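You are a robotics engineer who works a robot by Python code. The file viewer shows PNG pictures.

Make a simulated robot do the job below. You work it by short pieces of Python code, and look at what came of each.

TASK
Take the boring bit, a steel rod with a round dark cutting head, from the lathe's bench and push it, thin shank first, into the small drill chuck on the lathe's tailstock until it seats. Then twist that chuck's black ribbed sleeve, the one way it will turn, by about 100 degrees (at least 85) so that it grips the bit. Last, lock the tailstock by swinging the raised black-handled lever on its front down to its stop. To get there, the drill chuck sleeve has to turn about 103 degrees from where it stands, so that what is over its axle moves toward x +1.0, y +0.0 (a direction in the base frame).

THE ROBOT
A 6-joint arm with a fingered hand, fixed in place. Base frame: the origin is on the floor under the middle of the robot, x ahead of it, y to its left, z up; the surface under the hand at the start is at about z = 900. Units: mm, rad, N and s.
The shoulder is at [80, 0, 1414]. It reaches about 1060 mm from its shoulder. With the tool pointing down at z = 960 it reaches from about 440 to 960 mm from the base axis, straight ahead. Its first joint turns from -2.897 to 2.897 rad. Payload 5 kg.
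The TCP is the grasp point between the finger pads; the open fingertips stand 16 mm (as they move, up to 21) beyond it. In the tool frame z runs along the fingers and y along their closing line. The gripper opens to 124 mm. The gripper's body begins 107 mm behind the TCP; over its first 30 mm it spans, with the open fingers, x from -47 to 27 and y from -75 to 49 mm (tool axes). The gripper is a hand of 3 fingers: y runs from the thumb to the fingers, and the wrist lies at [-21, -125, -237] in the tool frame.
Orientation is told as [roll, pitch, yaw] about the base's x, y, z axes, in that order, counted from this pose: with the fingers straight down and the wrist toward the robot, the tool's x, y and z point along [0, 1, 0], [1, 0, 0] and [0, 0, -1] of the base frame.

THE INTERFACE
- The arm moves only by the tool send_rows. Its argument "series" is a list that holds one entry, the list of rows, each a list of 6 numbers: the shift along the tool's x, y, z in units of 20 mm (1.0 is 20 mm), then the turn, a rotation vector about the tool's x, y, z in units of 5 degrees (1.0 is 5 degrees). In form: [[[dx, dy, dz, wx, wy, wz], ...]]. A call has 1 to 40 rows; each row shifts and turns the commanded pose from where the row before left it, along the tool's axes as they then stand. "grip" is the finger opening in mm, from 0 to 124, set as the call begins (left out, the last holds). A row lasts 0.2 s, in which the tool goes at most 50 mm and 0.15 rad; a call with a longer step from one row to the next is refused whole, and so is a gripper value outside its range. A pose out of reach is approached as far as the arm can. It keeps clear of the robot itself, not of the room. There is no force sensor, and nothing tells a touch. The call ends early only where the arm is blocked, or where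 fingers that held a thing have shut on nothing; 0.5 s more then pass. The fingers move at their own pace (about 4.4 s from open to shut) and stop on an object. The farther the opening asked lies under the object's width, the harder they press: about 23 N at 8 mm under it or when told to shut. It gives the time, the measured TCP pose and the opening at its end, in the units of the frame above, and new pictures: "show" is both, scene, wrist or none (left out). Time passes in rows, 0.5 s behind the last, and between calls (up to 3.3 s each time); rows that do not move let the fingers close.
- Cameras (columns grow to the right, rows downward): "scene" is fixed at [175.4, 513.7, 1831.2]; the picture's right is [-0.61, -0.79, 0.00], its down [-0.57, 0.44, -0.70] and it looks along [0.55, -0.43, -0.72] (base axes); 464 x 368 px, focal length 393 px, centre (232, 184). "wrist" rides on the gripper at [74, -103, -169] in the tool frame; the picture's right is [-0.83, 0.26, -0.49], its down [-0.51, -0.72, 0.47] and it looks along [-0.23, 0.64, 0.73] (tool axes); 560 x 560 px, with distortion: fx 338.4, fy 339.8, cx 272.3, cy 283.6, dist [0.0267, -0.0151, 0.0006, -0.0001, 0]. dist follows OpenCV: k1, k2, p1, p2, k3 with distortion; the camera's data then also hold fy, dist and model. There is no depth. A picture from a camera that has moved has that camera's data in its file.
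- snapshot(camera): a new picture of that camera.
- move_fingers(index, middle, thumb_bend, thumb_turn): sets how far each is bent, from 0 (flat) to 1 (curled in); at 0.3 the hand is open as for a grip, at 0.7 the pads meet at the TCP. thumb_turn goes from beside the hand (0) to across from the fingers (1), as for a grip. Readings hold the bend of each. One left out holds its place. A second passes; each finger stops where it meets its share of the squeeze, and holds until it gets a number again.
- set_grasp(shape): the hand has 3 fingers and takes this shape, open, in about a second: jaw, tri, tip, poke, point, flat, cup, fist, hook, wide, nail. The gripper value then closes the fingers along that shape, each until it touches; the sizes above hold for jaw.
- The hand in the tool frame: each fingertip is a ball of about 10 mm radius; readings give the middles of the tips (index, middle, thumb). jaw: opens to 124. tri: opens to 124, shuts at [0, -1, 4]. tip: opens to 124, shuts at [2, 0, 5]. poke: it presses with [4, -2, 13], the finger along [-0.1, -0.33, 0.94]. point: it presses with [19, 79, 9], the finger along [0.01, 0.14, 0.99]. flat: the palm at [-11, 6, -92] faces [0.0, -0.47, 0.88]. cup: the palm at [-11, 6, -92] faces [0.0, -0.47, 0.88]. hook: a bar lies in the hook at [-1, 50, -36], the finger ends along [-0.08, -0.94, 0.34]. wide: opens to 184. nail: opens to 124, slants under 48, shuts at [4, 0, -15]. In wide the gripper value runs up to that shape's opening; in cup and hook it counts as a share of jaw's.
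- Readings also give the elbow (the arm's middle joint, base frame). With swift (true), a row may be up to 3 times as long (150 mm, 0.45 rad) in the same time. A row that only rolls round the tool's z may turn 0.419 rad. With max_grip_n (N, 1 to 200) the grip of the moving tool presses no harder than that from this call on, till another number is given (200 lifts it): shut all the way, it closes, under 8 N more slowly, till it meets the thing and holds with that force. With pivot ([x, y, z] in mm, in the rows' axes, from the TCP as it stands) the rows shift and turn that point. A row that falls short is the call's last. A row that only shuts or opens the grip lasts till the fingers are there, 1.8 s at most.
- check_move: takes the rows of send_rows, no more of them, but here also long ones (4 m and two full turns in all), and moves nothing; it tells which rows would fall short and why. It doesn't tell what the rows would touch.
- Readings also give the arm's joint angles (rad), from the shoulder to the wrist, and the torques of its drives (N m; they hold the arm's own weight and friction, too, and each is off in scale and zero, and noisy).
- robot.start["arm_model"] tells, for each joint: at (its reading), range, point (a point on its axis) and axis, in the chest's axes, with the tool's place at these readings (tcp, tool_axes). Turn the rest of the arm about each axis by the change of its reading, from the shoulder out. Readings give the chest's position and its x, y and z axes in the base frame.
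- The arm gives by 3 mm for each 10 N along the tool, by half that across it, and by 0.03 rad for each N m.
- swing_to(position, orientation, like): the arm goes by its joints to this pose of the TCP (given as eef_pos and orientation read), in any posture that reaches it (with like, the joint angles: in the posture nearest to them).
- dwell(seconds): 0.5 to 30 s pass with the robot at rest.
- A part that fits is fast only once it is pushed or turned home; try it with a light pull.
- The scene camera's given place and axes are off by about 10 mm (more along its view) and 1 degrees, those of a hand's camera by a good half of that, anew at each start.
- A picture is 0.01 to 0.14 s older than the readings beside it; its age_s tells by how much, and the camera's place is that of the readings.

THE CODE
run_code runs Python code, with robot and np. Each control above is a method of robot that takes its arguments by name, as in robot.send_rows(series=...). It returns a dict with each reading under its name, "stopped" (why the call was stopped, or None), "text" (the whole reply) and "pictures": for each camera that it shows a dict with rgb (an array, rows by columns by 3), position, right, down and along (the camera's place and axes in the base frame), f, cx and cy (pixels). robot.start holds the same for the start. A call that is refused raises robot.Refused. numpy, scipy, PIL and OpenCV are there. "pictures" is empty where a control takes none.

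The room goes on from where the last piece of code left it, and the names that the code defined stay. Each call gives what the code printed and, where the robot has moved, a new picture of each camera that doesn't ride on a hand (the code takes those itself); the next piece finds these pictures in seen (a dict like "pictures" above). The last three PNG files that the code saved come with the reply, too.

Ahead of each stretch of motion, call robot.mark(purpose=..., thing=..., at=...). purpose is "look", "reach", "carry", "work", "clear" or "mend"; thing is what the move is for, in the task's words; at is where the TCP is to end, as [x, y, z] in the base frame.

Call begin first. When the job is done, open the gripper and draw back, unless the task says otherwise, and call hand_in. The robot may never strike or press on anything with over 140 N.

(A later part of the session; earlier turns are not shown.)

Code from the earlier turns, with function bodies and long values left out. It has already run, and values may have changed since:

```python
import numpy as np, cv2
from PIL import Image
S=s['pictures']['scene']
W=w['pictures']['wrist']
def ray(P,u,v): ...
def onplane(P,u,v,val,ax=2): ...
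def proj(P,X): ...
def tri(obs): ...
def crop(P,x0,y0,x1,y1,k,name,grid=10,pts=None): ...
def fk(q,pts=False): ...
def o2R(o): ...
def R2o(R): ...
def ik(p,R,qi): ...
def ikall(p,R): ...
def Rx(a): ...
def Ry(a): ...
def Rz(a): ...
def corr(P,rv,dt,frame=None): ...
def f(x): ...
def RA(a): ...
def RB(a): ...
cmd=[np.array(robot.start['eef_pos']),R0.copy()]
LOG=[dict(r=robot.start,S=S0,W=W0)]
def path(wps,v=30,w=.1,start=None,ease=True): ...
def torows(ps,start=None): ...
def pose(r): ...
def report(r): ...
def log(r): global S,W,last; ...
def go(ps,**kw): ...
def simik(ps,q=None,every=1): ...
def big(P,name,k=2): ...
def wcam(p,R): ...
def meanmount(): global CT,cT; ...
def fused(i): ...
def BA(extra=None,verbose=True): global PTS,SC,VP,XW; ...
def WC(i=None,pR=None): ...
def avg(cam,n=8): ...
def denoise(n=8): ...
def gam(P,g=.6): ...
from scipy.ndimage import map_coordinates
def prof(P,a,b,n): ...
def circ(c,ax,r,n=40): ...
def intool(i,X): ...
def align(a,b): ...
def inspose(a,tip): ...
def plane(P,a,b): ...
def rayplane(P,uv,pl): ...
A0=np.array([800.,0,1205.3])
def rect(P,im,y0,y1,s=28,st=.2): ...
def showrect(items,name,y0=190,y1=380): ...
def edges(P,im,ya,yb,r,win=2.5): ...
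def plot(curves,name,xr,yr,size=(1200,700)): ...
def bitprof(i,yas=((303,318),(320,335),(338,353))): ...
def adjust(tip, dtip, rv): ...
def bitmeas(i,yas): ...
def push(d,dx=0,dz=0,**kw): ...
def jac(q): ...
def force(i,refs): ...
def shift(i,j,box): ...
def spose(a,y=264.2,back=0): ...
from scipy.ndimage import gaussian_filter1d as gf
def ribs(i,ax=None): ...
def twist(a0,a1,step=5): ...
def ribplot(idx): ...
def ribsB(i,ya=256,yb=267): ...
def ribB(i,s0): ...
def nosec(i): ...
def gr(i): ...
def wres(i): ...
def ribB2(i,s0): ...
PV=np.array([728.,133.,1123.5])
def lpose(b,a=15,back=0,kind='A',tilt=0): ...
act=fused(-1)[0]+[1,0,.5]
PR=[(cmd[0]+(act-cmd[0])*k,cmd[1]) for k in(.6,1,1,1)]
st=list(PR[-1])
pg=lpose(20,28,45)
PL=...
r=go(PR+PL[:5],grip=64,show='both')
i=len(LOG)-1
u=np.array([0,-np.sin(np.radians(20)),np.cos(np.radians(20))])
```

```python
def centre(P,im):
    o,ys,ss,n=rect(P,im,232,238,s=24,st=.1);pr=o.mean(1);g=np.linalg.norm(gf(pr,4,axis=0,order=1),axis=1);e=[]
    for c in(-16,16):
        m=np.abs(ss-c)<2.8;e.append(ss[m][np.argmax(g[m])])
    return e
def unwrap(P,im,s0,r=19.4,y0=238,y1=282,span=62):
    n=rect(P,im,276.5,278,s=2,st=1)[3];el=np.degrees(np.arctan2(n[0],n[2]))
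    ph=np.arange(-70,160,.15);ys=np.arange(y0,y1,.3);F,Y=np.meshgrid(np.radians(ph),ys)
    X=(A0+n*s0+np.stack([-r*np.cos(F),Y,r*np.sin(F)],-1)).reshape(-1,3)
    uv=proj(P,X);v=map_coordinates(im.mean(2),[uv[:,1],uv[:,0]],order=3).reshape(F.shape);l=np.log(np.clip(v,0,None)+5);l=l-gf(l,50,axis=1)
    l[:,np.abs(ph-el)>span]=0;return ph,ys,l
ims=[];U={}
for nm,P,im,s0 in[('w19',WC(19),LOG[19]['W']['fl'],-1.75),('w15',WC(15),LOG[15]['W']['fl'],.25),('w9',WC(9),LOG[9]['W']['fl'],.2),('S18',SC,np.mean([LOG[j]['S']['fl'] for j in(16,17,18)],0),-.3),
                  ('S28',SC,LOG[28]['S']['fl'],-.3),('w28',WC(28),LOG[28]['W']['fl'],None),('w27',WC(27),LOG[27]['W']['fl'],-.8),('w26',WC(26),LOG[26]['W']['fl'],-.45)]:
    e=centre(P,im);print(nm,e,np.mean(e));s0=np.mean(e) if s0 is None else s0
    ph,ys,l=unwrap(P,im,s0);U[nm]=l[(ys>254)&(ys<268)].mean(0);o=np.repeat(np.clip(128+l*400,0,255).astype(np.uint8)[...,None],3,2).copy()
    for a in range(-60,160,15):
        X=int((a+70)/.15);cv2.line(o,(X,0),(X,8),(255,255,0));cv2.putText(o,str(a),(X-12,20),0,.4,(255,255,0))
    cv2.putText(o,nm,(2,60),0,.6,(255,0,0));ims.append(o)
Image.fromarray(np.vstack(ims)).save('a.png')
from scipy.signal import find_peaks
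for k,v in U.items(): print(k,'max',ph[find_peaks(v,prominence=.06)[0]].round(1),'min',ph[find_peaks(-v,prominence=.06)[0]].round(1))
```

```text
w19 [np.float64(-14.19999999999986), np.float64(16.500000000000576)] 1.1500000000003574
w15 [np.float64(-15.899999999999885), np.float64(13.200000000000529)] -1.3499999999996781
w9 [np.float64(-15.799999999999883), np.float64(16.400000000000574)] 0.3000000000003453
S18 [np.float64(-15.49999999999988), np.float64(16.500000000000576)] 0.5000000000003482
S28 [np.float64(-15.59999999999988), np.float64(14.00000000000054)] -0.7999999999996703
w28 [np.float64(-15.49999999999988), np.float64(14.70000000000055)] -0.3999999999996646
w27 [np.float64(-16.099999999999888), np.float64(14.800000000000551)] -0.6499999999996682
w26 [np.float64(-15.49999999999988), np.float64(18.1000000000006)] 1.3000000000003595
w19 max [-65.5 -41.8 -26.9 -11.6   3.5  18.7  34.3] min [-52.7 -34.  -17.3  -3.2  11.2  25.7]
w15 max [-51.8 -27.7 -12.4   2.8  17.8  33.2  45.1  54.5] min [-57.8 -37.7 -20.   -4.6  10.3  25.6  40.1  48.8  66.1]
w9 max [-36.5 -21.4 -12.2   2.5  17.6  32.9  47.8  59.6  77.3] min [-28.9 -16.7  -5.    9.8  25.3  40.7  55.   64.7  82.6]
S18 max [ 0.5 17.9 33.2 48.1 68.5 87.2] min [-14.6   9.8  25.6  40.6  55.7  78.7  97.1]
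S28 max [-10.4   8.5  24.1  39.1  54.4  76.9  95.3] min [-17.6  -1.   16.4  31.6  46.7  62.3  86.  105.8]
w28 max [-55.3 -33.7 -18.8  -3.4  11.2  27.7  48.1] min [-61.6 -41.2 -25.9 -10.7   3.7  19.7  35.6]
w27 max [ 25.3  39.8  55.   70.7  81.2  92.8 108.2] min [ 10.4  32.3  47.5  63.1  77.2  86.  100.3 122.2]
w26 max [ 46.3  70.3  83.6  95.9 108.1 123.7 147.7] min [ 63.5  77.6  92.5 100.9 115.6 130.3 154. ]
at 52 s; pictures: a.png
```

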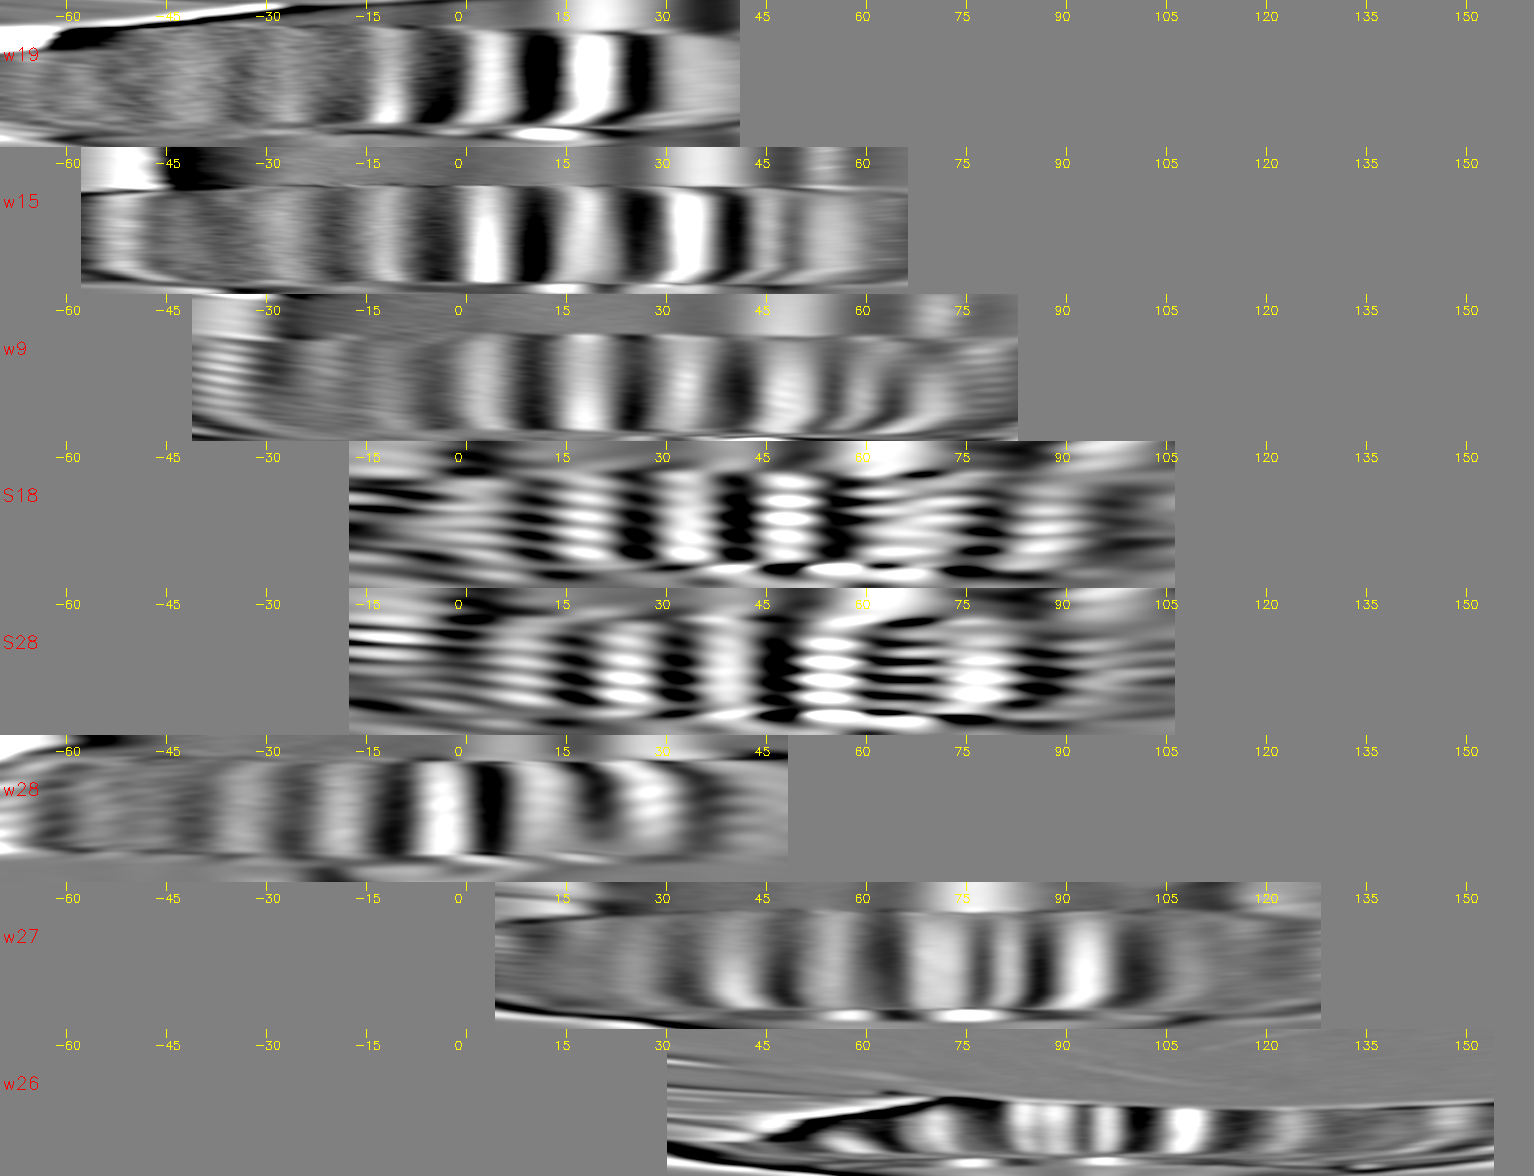

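```python
for i in range(21,27):
    z=intool(i,np.array([801,262,1204.5]));print(i,z,np.degrees((1.85-z[2])/18.5))
print(shift(18,28,(160,135,185,160)))
hb=tri([(WC(19),497.3,527.3),(SC,214.8,166.7),(WC(28),217.2,362.5)]);ht=tri([(WC(19),508,459),(SC,219,152.8),(WC(28),270.3,389.7)]);print(hb,ht)
for xx in(728,731,765):print(onplane(WC(28),149.7,326,xx,0))
crop(gam(LOG[28]['W']),130,305,290,405,8,'w.png')
```

```text
21 [-0.854  0.039  1.851] -0.0036693227644149537
22 [-0.346 -0.481  1.452] 1.2332672226121448
23 [-1.288 -0.555  0.216] 5.060742373947948
24 [-0.049 -0.703 -1.59 ] 10.654987009876528
25 [-1.297 -0.252 -4.166] 18.630962059798975
26 [-0.602 -0.753 -5.952] 24.163417068697125
[-0.107  0.054]
(array([ 726.879,  116.824, 1170.874]), [1.8, 1.1, 1.4]) (array([ 724.903,  104.093, 1211.005]), [1.4, 1.1, 0.9])
[ 728.     136.14  1123.702]
[ 731.     136.002 1123.639]
[ 765.     134.43  1122.916]
at 52 s; pictures: w.png
```

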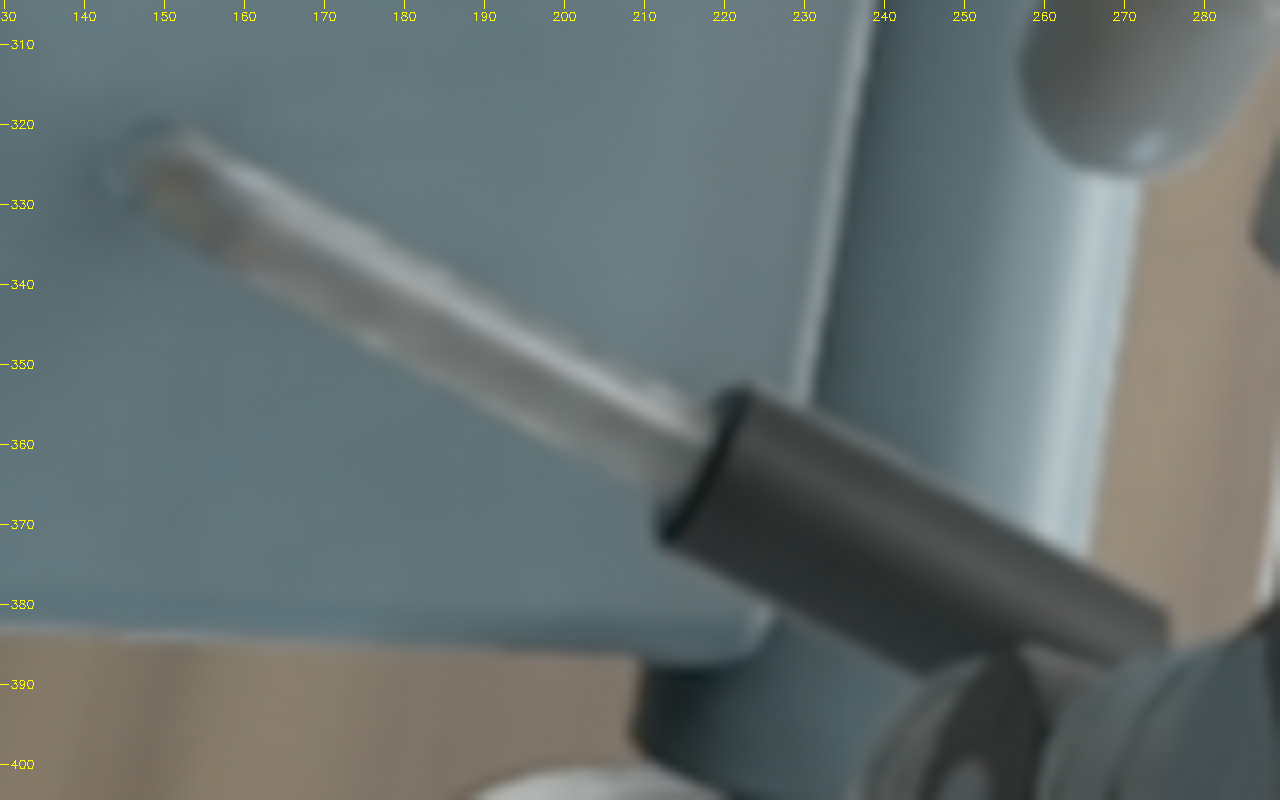

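```python
PV=np.array([728.3,134.8,1123.2])
t=lpose(20,28)
go(path([t],v=15),grip=30,show='both');print(fused(-1)[0]-cmd[0])
crop(gam(W),130,260,330,440,5,'w0.png')
go([t]*3,grip=0,show='both');print(fused(-1)[0]-cmd[0]);denoise(6)
crop(gam(W),130,260,330,440,5,'w.png');crop(gam(S),160,120,280,220,8,'s.png')
```

```text
LOG 29
stopped None t 53.5 pos [ 723.2  112.1 1187. ] err [-2.451 -1.108  0.359] rerr deg [ 0.045 -0.179 -0.207] w 29.9
 tips [[7.1, 25.0, 5.3], [-15.3, 25.0, 4.9], [0.1, -26.0, 2.3]] bend [0.6, 0.6, 0.61, 1.0] 
 q [-0.279, 0.103, 0.0, 2.155, -0.225, -0.644, -1.052] tau [1.05, 20.53, -3.33, 10.25, 0.32, 2.12, -0.19]
[-1.837 -0.559  0.404]
LOG 30
stopped None t 55.2 pos [ 724.6  112.8 1189.1] err [-1.051 -0.408  2.459] rerr deg [-0.078 -0.047 -0.133] w 11.5
 tips [[8.2, 13.9, 3.9], [-15.2, 14.9, 5.0], [0.6, -15.0, 2.7]] bend [0.68, 0.67, 0.67, 1.0] 
 q [-0.278, 0.105, 0.0, 2.155, -0.222, -0.644, -1.056] tau [0.83, 19.65, -2.72, 9.97, 0.53, 2.13, -0.23]
[-1.175 -0.117  2.041]
at 55 s; pictures: scene, w0.png, w.png, s.png
```

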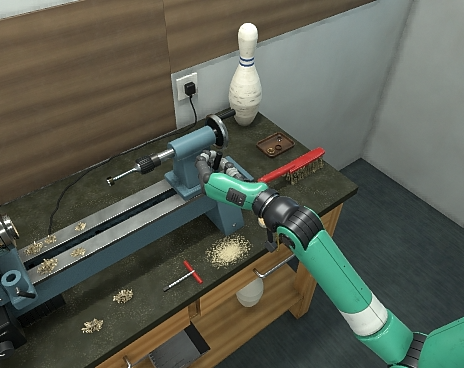

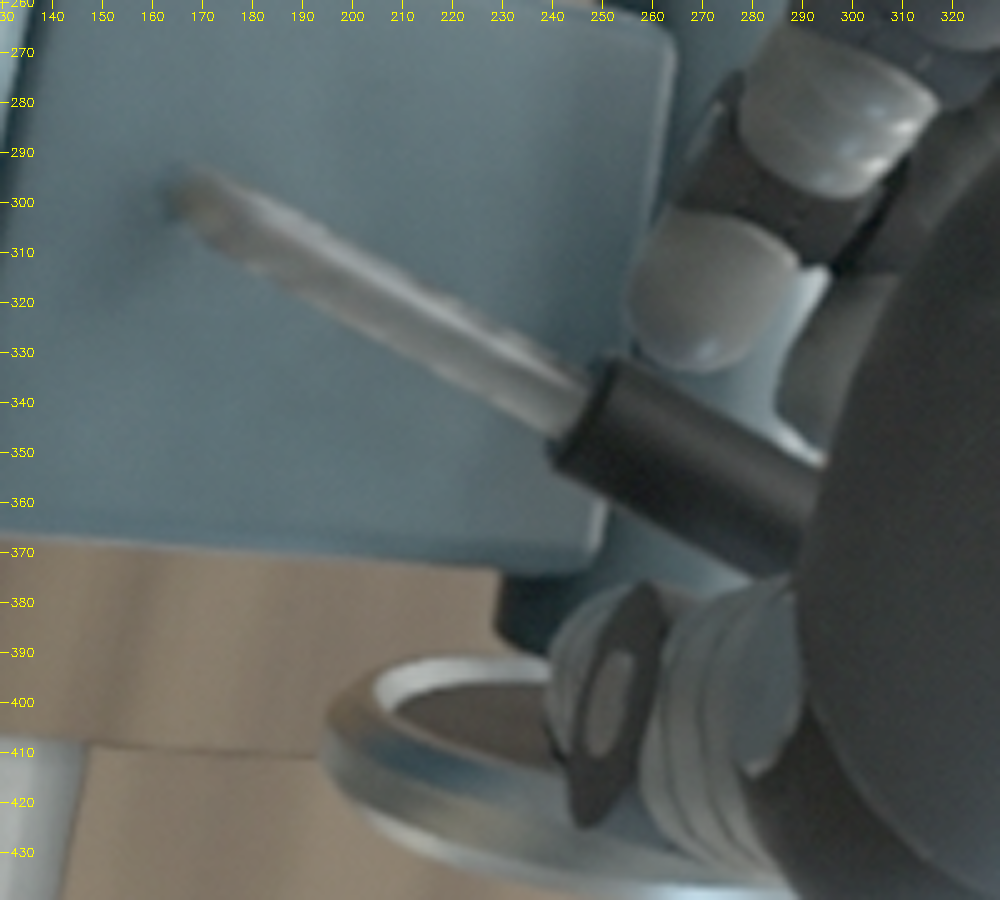

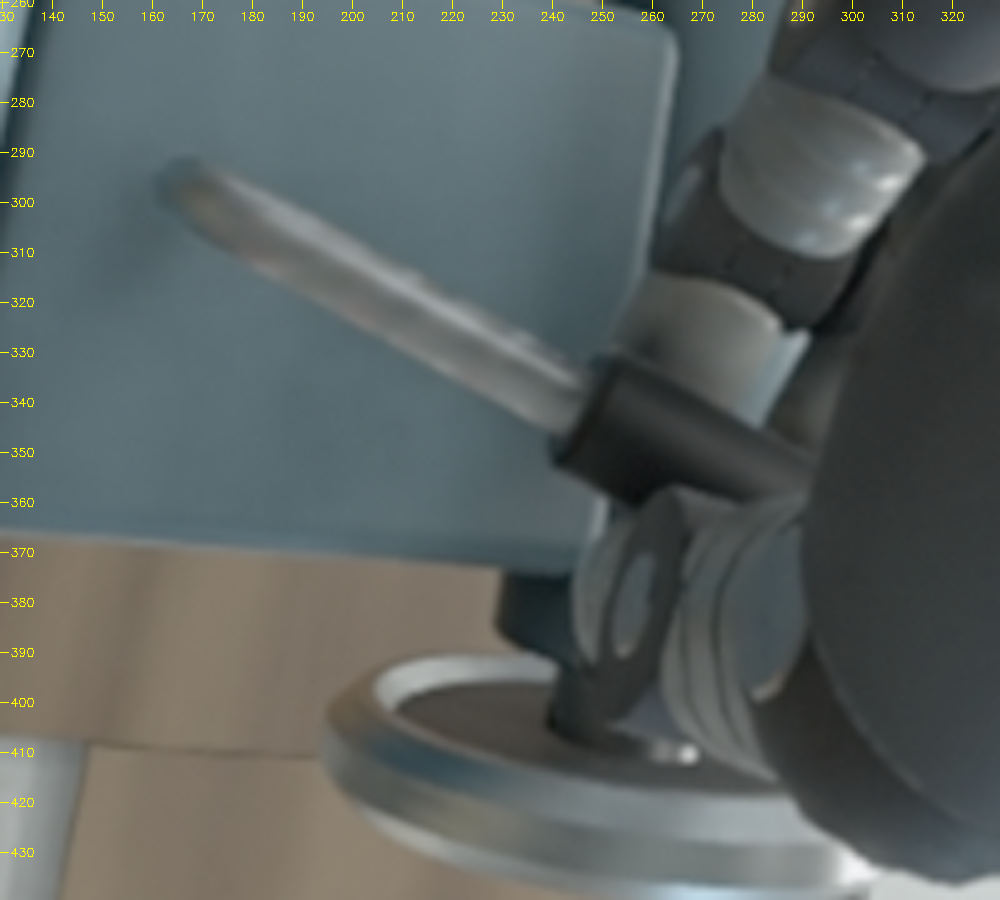

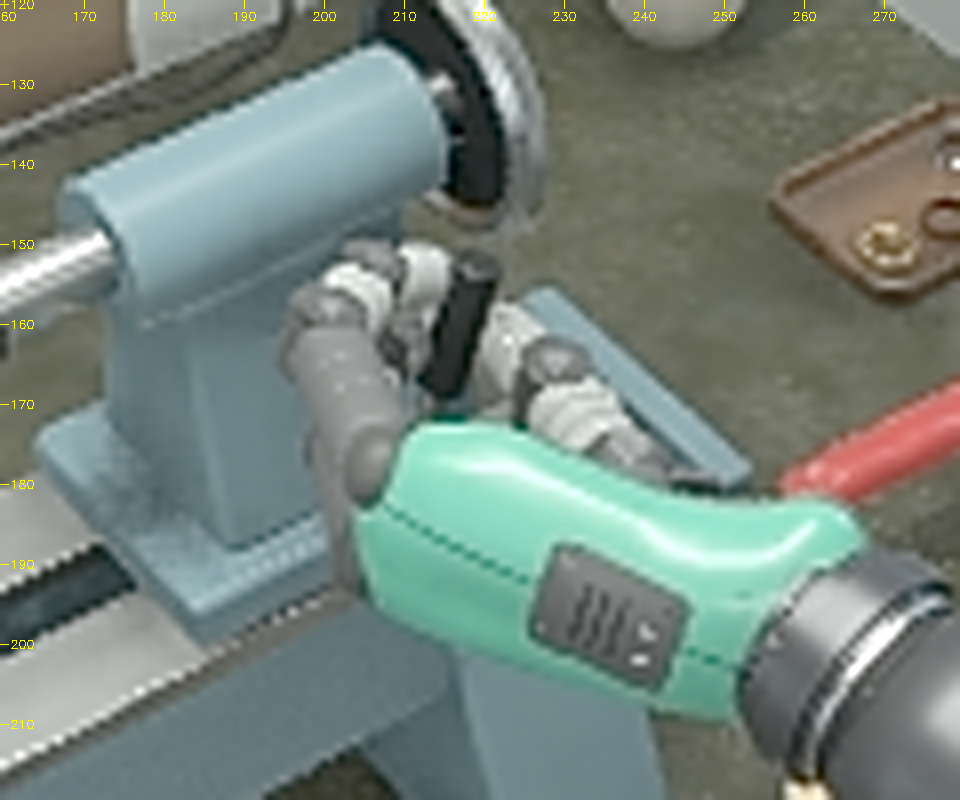

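```python
def lrect(i,name=None):
    P=WC(i);im=LOG[i]['W'].get('fl',LOG[i]['W']['rgb']);ys=np.arange(215,25,-.25);zs=np.arange(1230,1060,-.25);Y,Z=np.meshgrid(ys,zs)
    uv=proj(P,np.stack([Y*0+728,Y,Z],-1).reshape(-1,3));o=np.stack([map_coordinates(im[...,k].astype(float),[uv[:,1],uv[:,0]],order=1) for k in range(3)],1).reshape(*Y.shape,3)
    o=(255*(o/255)**.6).astype(np.uint8).copy();c=np.array([(215-135.5)*4,(1230-1123.5)*4])
    for b in range(0,131,10):
        u=np.array([np.sin(np.radians(b)),-np.cos(np.radians(b))]);cv2.line(o,tuple((c+u*170).astype(int)),tuple((c+u*190).astype(int)),(255,0,0) if b%30==0 else (255,255,0))
    cv2.circle(o,tuple(c.astype(int)),2,(255,0,0),-1);return o
def swing(b0,b1,step=6):
    n=int(np.ceil(abs(b1-b0)/step));w=np.r_[.5,np.ones(n-1),.5];bb=b0+(b1-b0)*np.cumsum(w)/w.sum()
    go([lpose(b,28) for b in bb],show='both');i=len(LOG)-1;p=fused(-1)[0];e=p-cmd[0]
    tg=np.array([0,-np.cos(np.radians(b1)),-np.sin(np.radians(b1))]);denoise(5)
    print('err',e,'tangential',e@tg,'F',force(i,[28,29])[0],'tailstock',shift(28,i,(135,140,178,172)))
    Image.fromarray(np.hstack([lrect(i-1),lrect(i)])).save('a.png');crop(gam(S),160,120,280,220,8,'s.png');return e@tg
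robot.mark(purpose='work',thing='tailstock lock lever',at=[float(v) for v in lpose(90,28)[0]])
e=swing(20,30,4)
if e>-4: e=swing(30,62)
```

```text
LOG 31
stopped None t 56.3 pos [ 726.3  103.7 1183.8] err [0.649 1.18  1.872] rerr deg [-0.036 -0.032  0.311] w 11.5
 tips [[8.2, 13.9, 3.9], [-15.2, 14.9, 5.0], [-0.2, -15.8, 2.7]] bend [0.68, 0.66, 0.67, 1.0] 
 q [-0.243, 0.089, 0.0, 2.157, -0.178, -0.604, -0.915] tau [1.36, 18.77, -2.87, 9.69, -0.17, 1.84, -0.06]
err [-0.455  1.479  1.758] tangential -2.1597833394311152 F [ 1.402 -0.983 -1.16 ] tailstock [ 0.    -0.016]
LOG 32
stopped None t 58.1 pos [ 725.9   78.1 1157.2] err [0.249 1.796 1.302] rerr deg [-0.139  0.184  0.004] w 11.4
 tips [[7.4, 14.0, 4.0], [-15.2, 15.3, 4.9], [-0.9, -14.0, 3.1]] bend [0.68, 0.66, 0.67, 1.0] 
 q [-0.155, 0.03, 0.0, 2.122, -0.188, -0.45, -0.337] tau [-1.96, 16.56, -2.4, 9.77, 0.84, 1.3, -0.22]
err [-0.709  0.75   1.283] tangential -1.484938321961611 F [-5.859  3.233 -3.116] tailstock [ 0.068 -0.023]
at 58 s; pictures: scene, a.png, s.png
```

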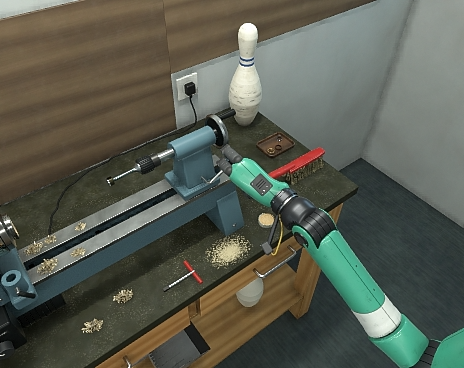

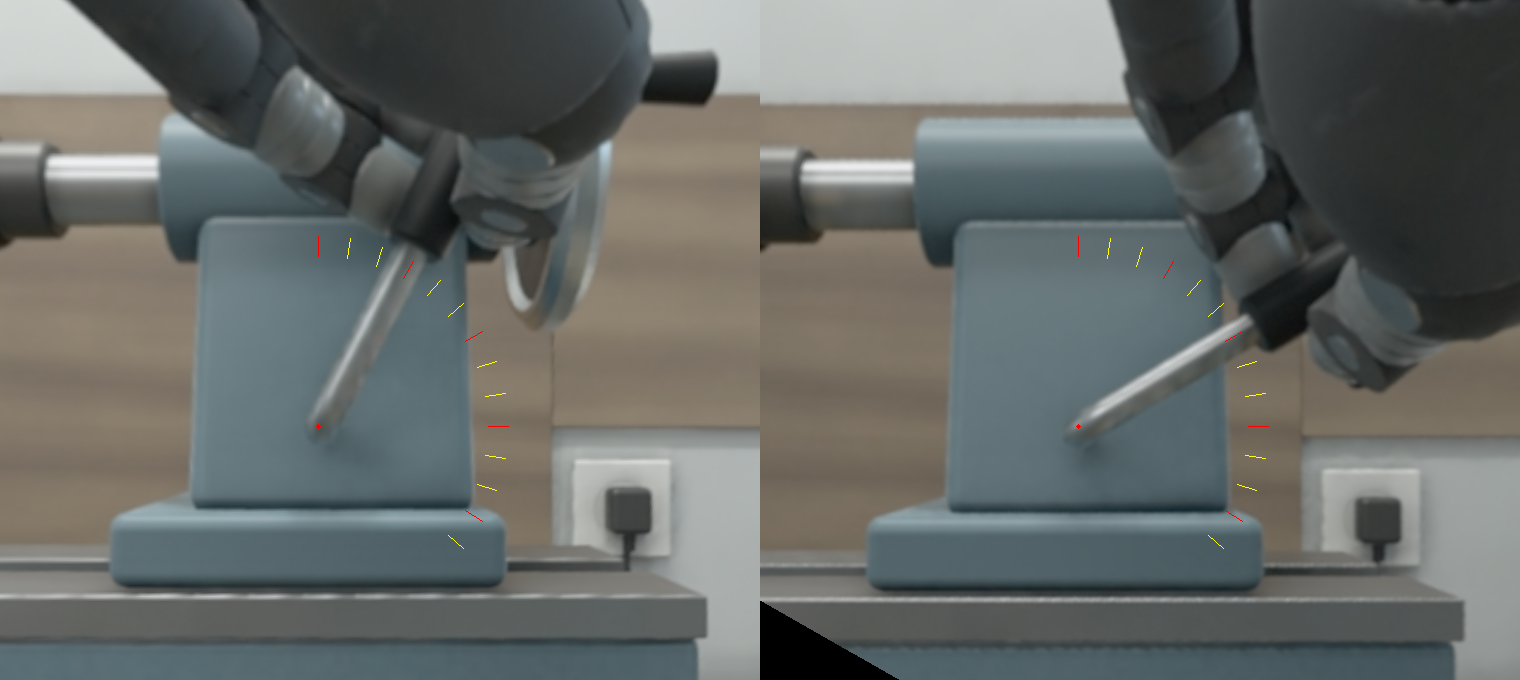

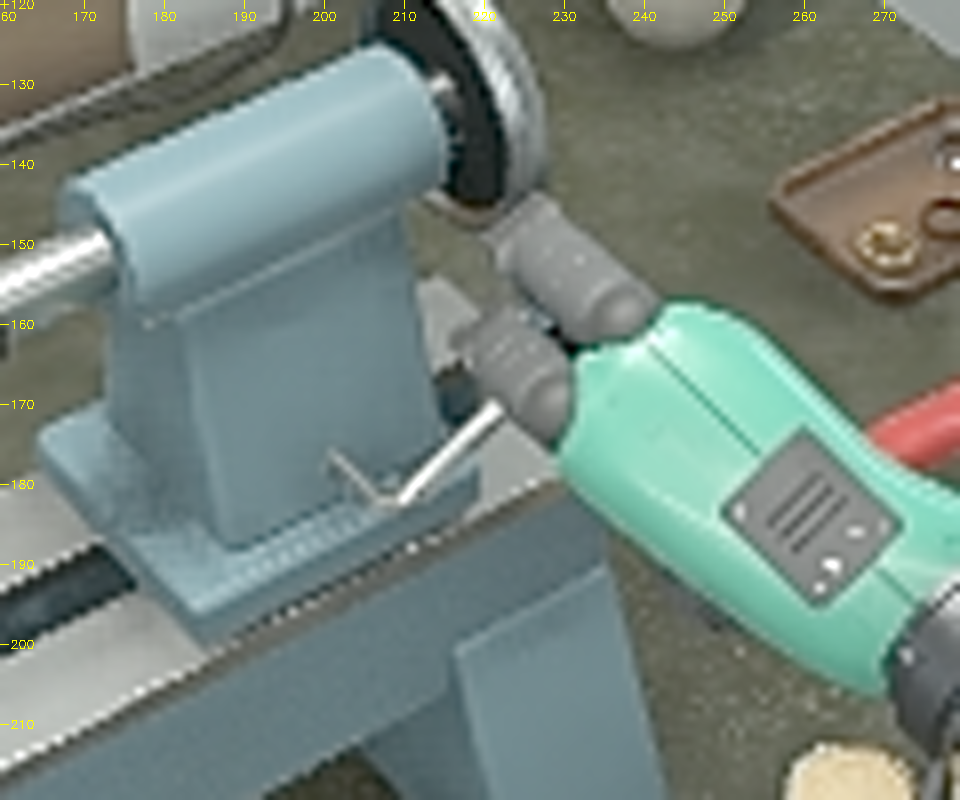

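```python
e=swing(62,78)
if e>-3.2: e=swing(78,90,5)
```

```text
LOG 33
stopped None t 59.3 pos [ 725.1   71.3 1139.7] err [-0.551  1.743  1.192] rerr deg [-0.264 -0.261  0.115] w 10.9
 tips [[7.4, 14.0, 4.0], [-15.2, 15.3, 4.9], [-0.9, -14.0, 3.1]] bend [0.68, 0.66, 0.67, 1.0] 
 q [-0.129, 0.002, 0.0, 2.084, -0.258, -0.367, 0.01] tau [-1.58, 15.62, -2.26, 10.63, 0.8, 1.59, 0.1]
err [-0.897  0.725  1.678] tangential -1.7922053114267036 F [-9.58   3.031 -2.453] tailstock [ 0.074 -0.012]
LOG 34
stopped None t 60.4 pos [ 725.5   68.6 1124.9] err [-0.151  0.8    0.292] rerr deg [-0.348 -0.111  0.03 ] w 10.9
 tips [[7.4, 14.0, 4.0], [-15.2, 15.3, 4.9], [-0.9, -14.0, 3.1]] bend [0.68, 0.66, 0.67, 1.0] 
 q [-0.122, -0.016, 0.0, 2.049, -0.38, -0.325, 0.339] tau [-0.87, 15.1, -1.27, 10.16, 0.99, 1.54, -0.01]
err [-0.243  0.13   0.774] tangential -0.7744731054046952 F [-9.434  2.477 -3.061] tailstock [ 0.084 -0.004]
at 60 s; pictures: scene, a.png, s.png
```

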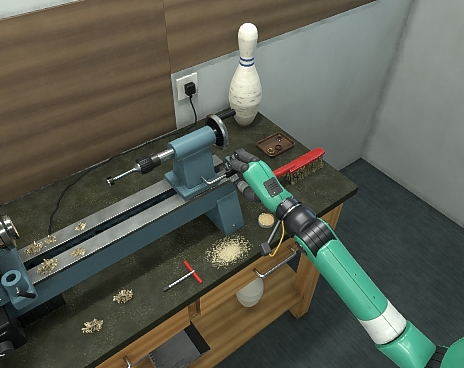

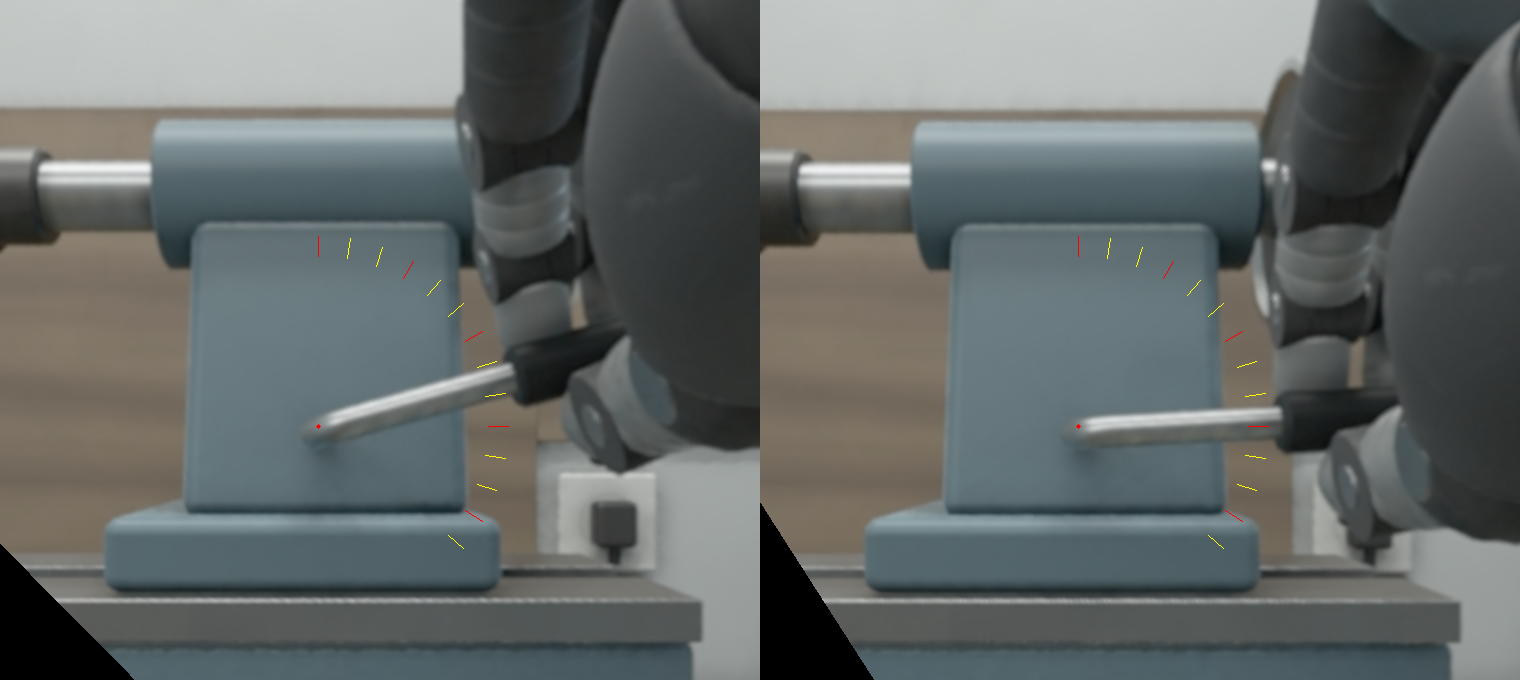

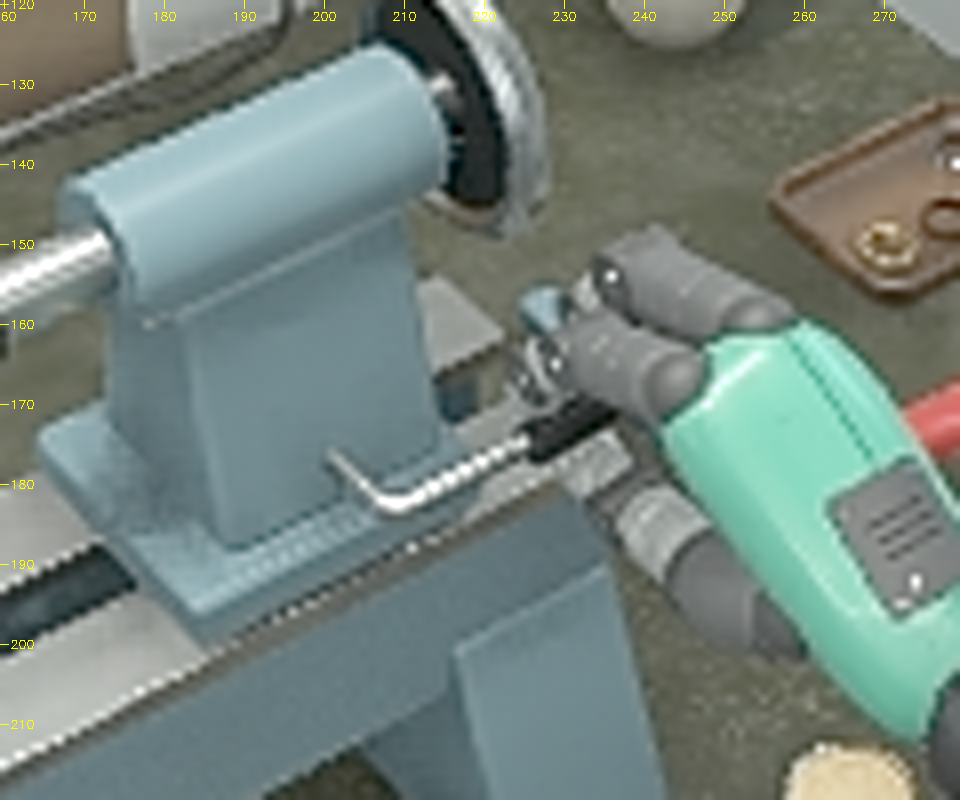

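```python
e=swing(90,98,4)
if e>-3: e=swing(98,106,4)
```

```text
LOG 35
stopped None t 61.2 pos [ 725.3   69.7 1121.6] err [-0.351  1.444  6.33 ] rerr deg [-0.549 -0.387  0.235] w 11.0
 tips [[7.5, 14.5, 4.0], [-16.5, 16.8, 5.3], [-2.0, -12.8, 3.1]] bend [0.67, 0.65, 0.67, 1.0] 
 q [-0.122, -0.024, 0.0, 2.032, -0.475, -0.304, 0.565] tau [-1.51, 9.74, -1.96, 4.87, 1.01, 0.11, 0.01]
err [-0.506  0.16   6.101] tangential -6.019672945289014 F [ -8.575   3.736 -10.712] tailstock [ 0.076 -0.005]
at 61 s; pictures: scene, a.png, s.png
```

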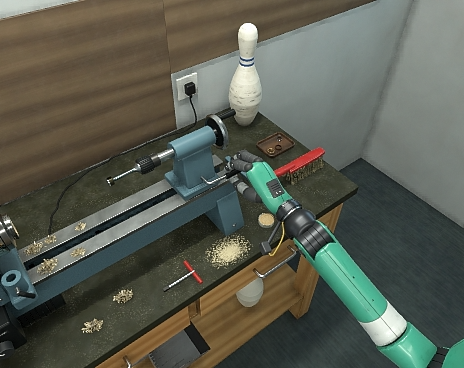

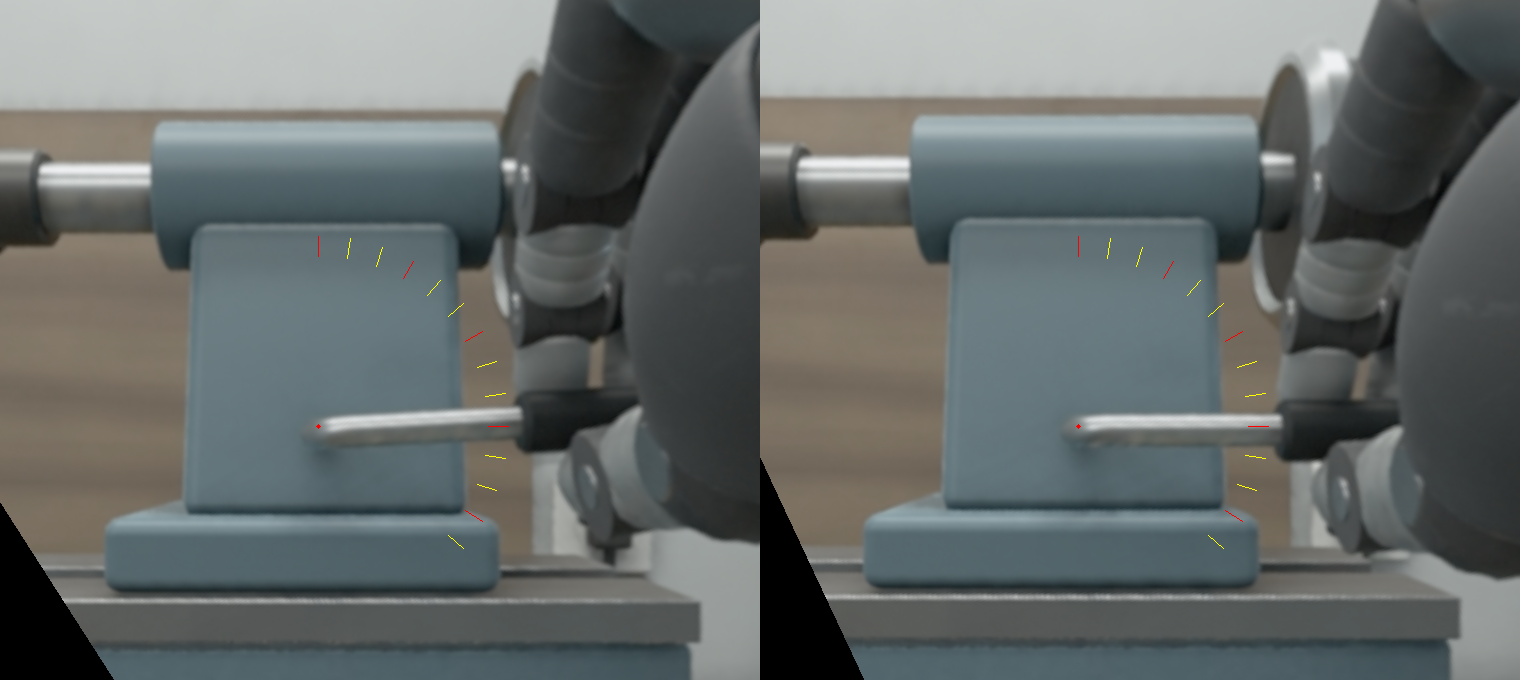

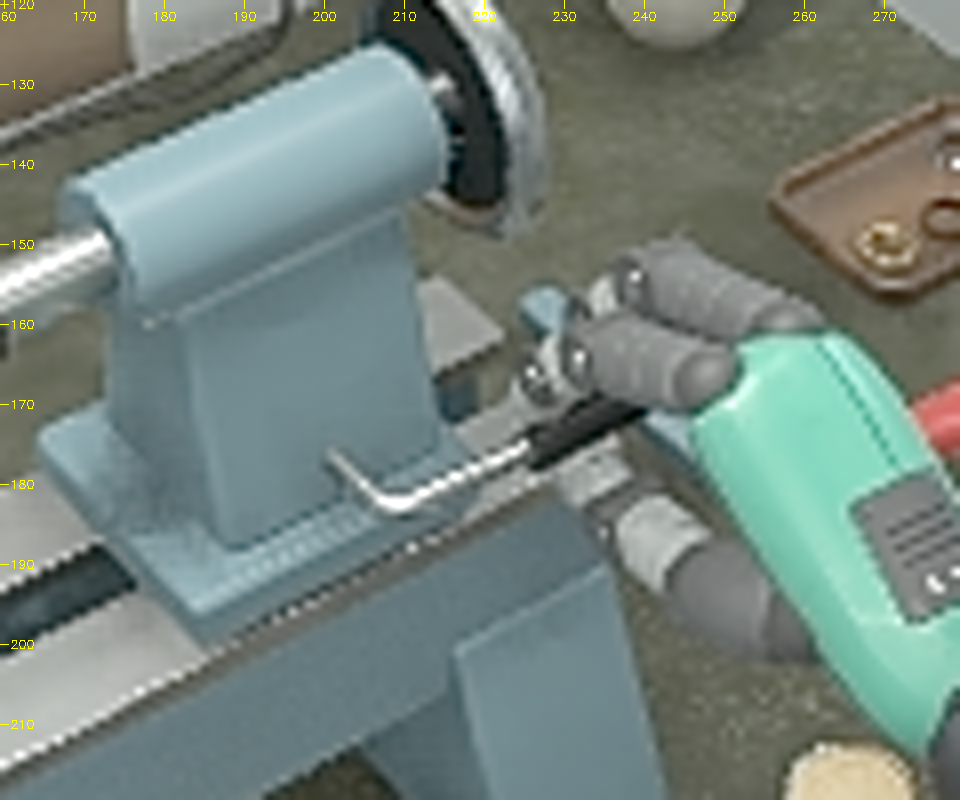

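```python
ps=[lpose(b,28) for b in(97,95.5,94,93)]
st=list(ps[-1]);pe=lpose(93,28,40)
ps+=path([pe,((625,75,1215),RA(40))],v=25,start=st)
c=robot.check_move(series=[torows(ps)])['text'];print(c)
if 'would fall short' not in c:
    robot.mark(purpose='clear',thing='tailstock lock lever',at=[625,75,1215])
    go(ps,grip=44,show='both');denoise(16);i=len(LOG)-1
    big(S,'s.png',3);big(gam(W,.8),'w.png')
    showrect([(SC,LOG[18]['S']['fl']),(SC,LOG[28]['S']['fl']),(SC,LOG[i]['S']['fl'])],'t.png',220,360)
    a=np.array(Image.open('t.png'));ims=[]
    for j in(35,i):
        crop(gam(LOG[j]['S']),190,150,260,200,11,'t.png');ims.append(np.array(Image.open('t.png')))
    b=np.vstack(ims);Image.fromarray(np.hstack([a[:1100],b])).save('t.png')
    ph,ys,l=unwrap(SC,LOG[i]['S']['fl'],-.3);print(ph[find_peaks(l[(ys>254)&(ys<268)].mean(0),prominence=.06)[0]])
```

```text
every row is in reach
fingertips at the last pose, as now bent (base frame): [[636.0, 83.0, 1224.0], [639.0, 60.0, 1225.0], [618.0, 74.0, 1204.0]]
LOG 36
stopped None t 63.9 pos [ 623.3   75.7 1215. ] err [-1.7  0.7  0. ] rerr deg [-0.036 -0.478  0.013] w 43.9
 tips [[7.9, 31.0, 5.2], [-16.0, 32.5, 5.1], [0.4, -33.1, 3.1]] bend [0.56, 0.56, 0.56, 1.0] 
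 q [-0.188, -0.01, 0.0, 2.517, -0.225, -0.991, 0.131] tau [1.52, 14.44, -2.82, 8.67, 0.24, 2.12, -0.22]
[0.697 0.    0.717]
[0.697 0.    0.717]
[0.697 0.    0.717]
[-10.45   8.45  24.2   39.05  54.35  76.85  95.3 ]
at 64 s; pictures: scene, s.png, w.png, t.png
```

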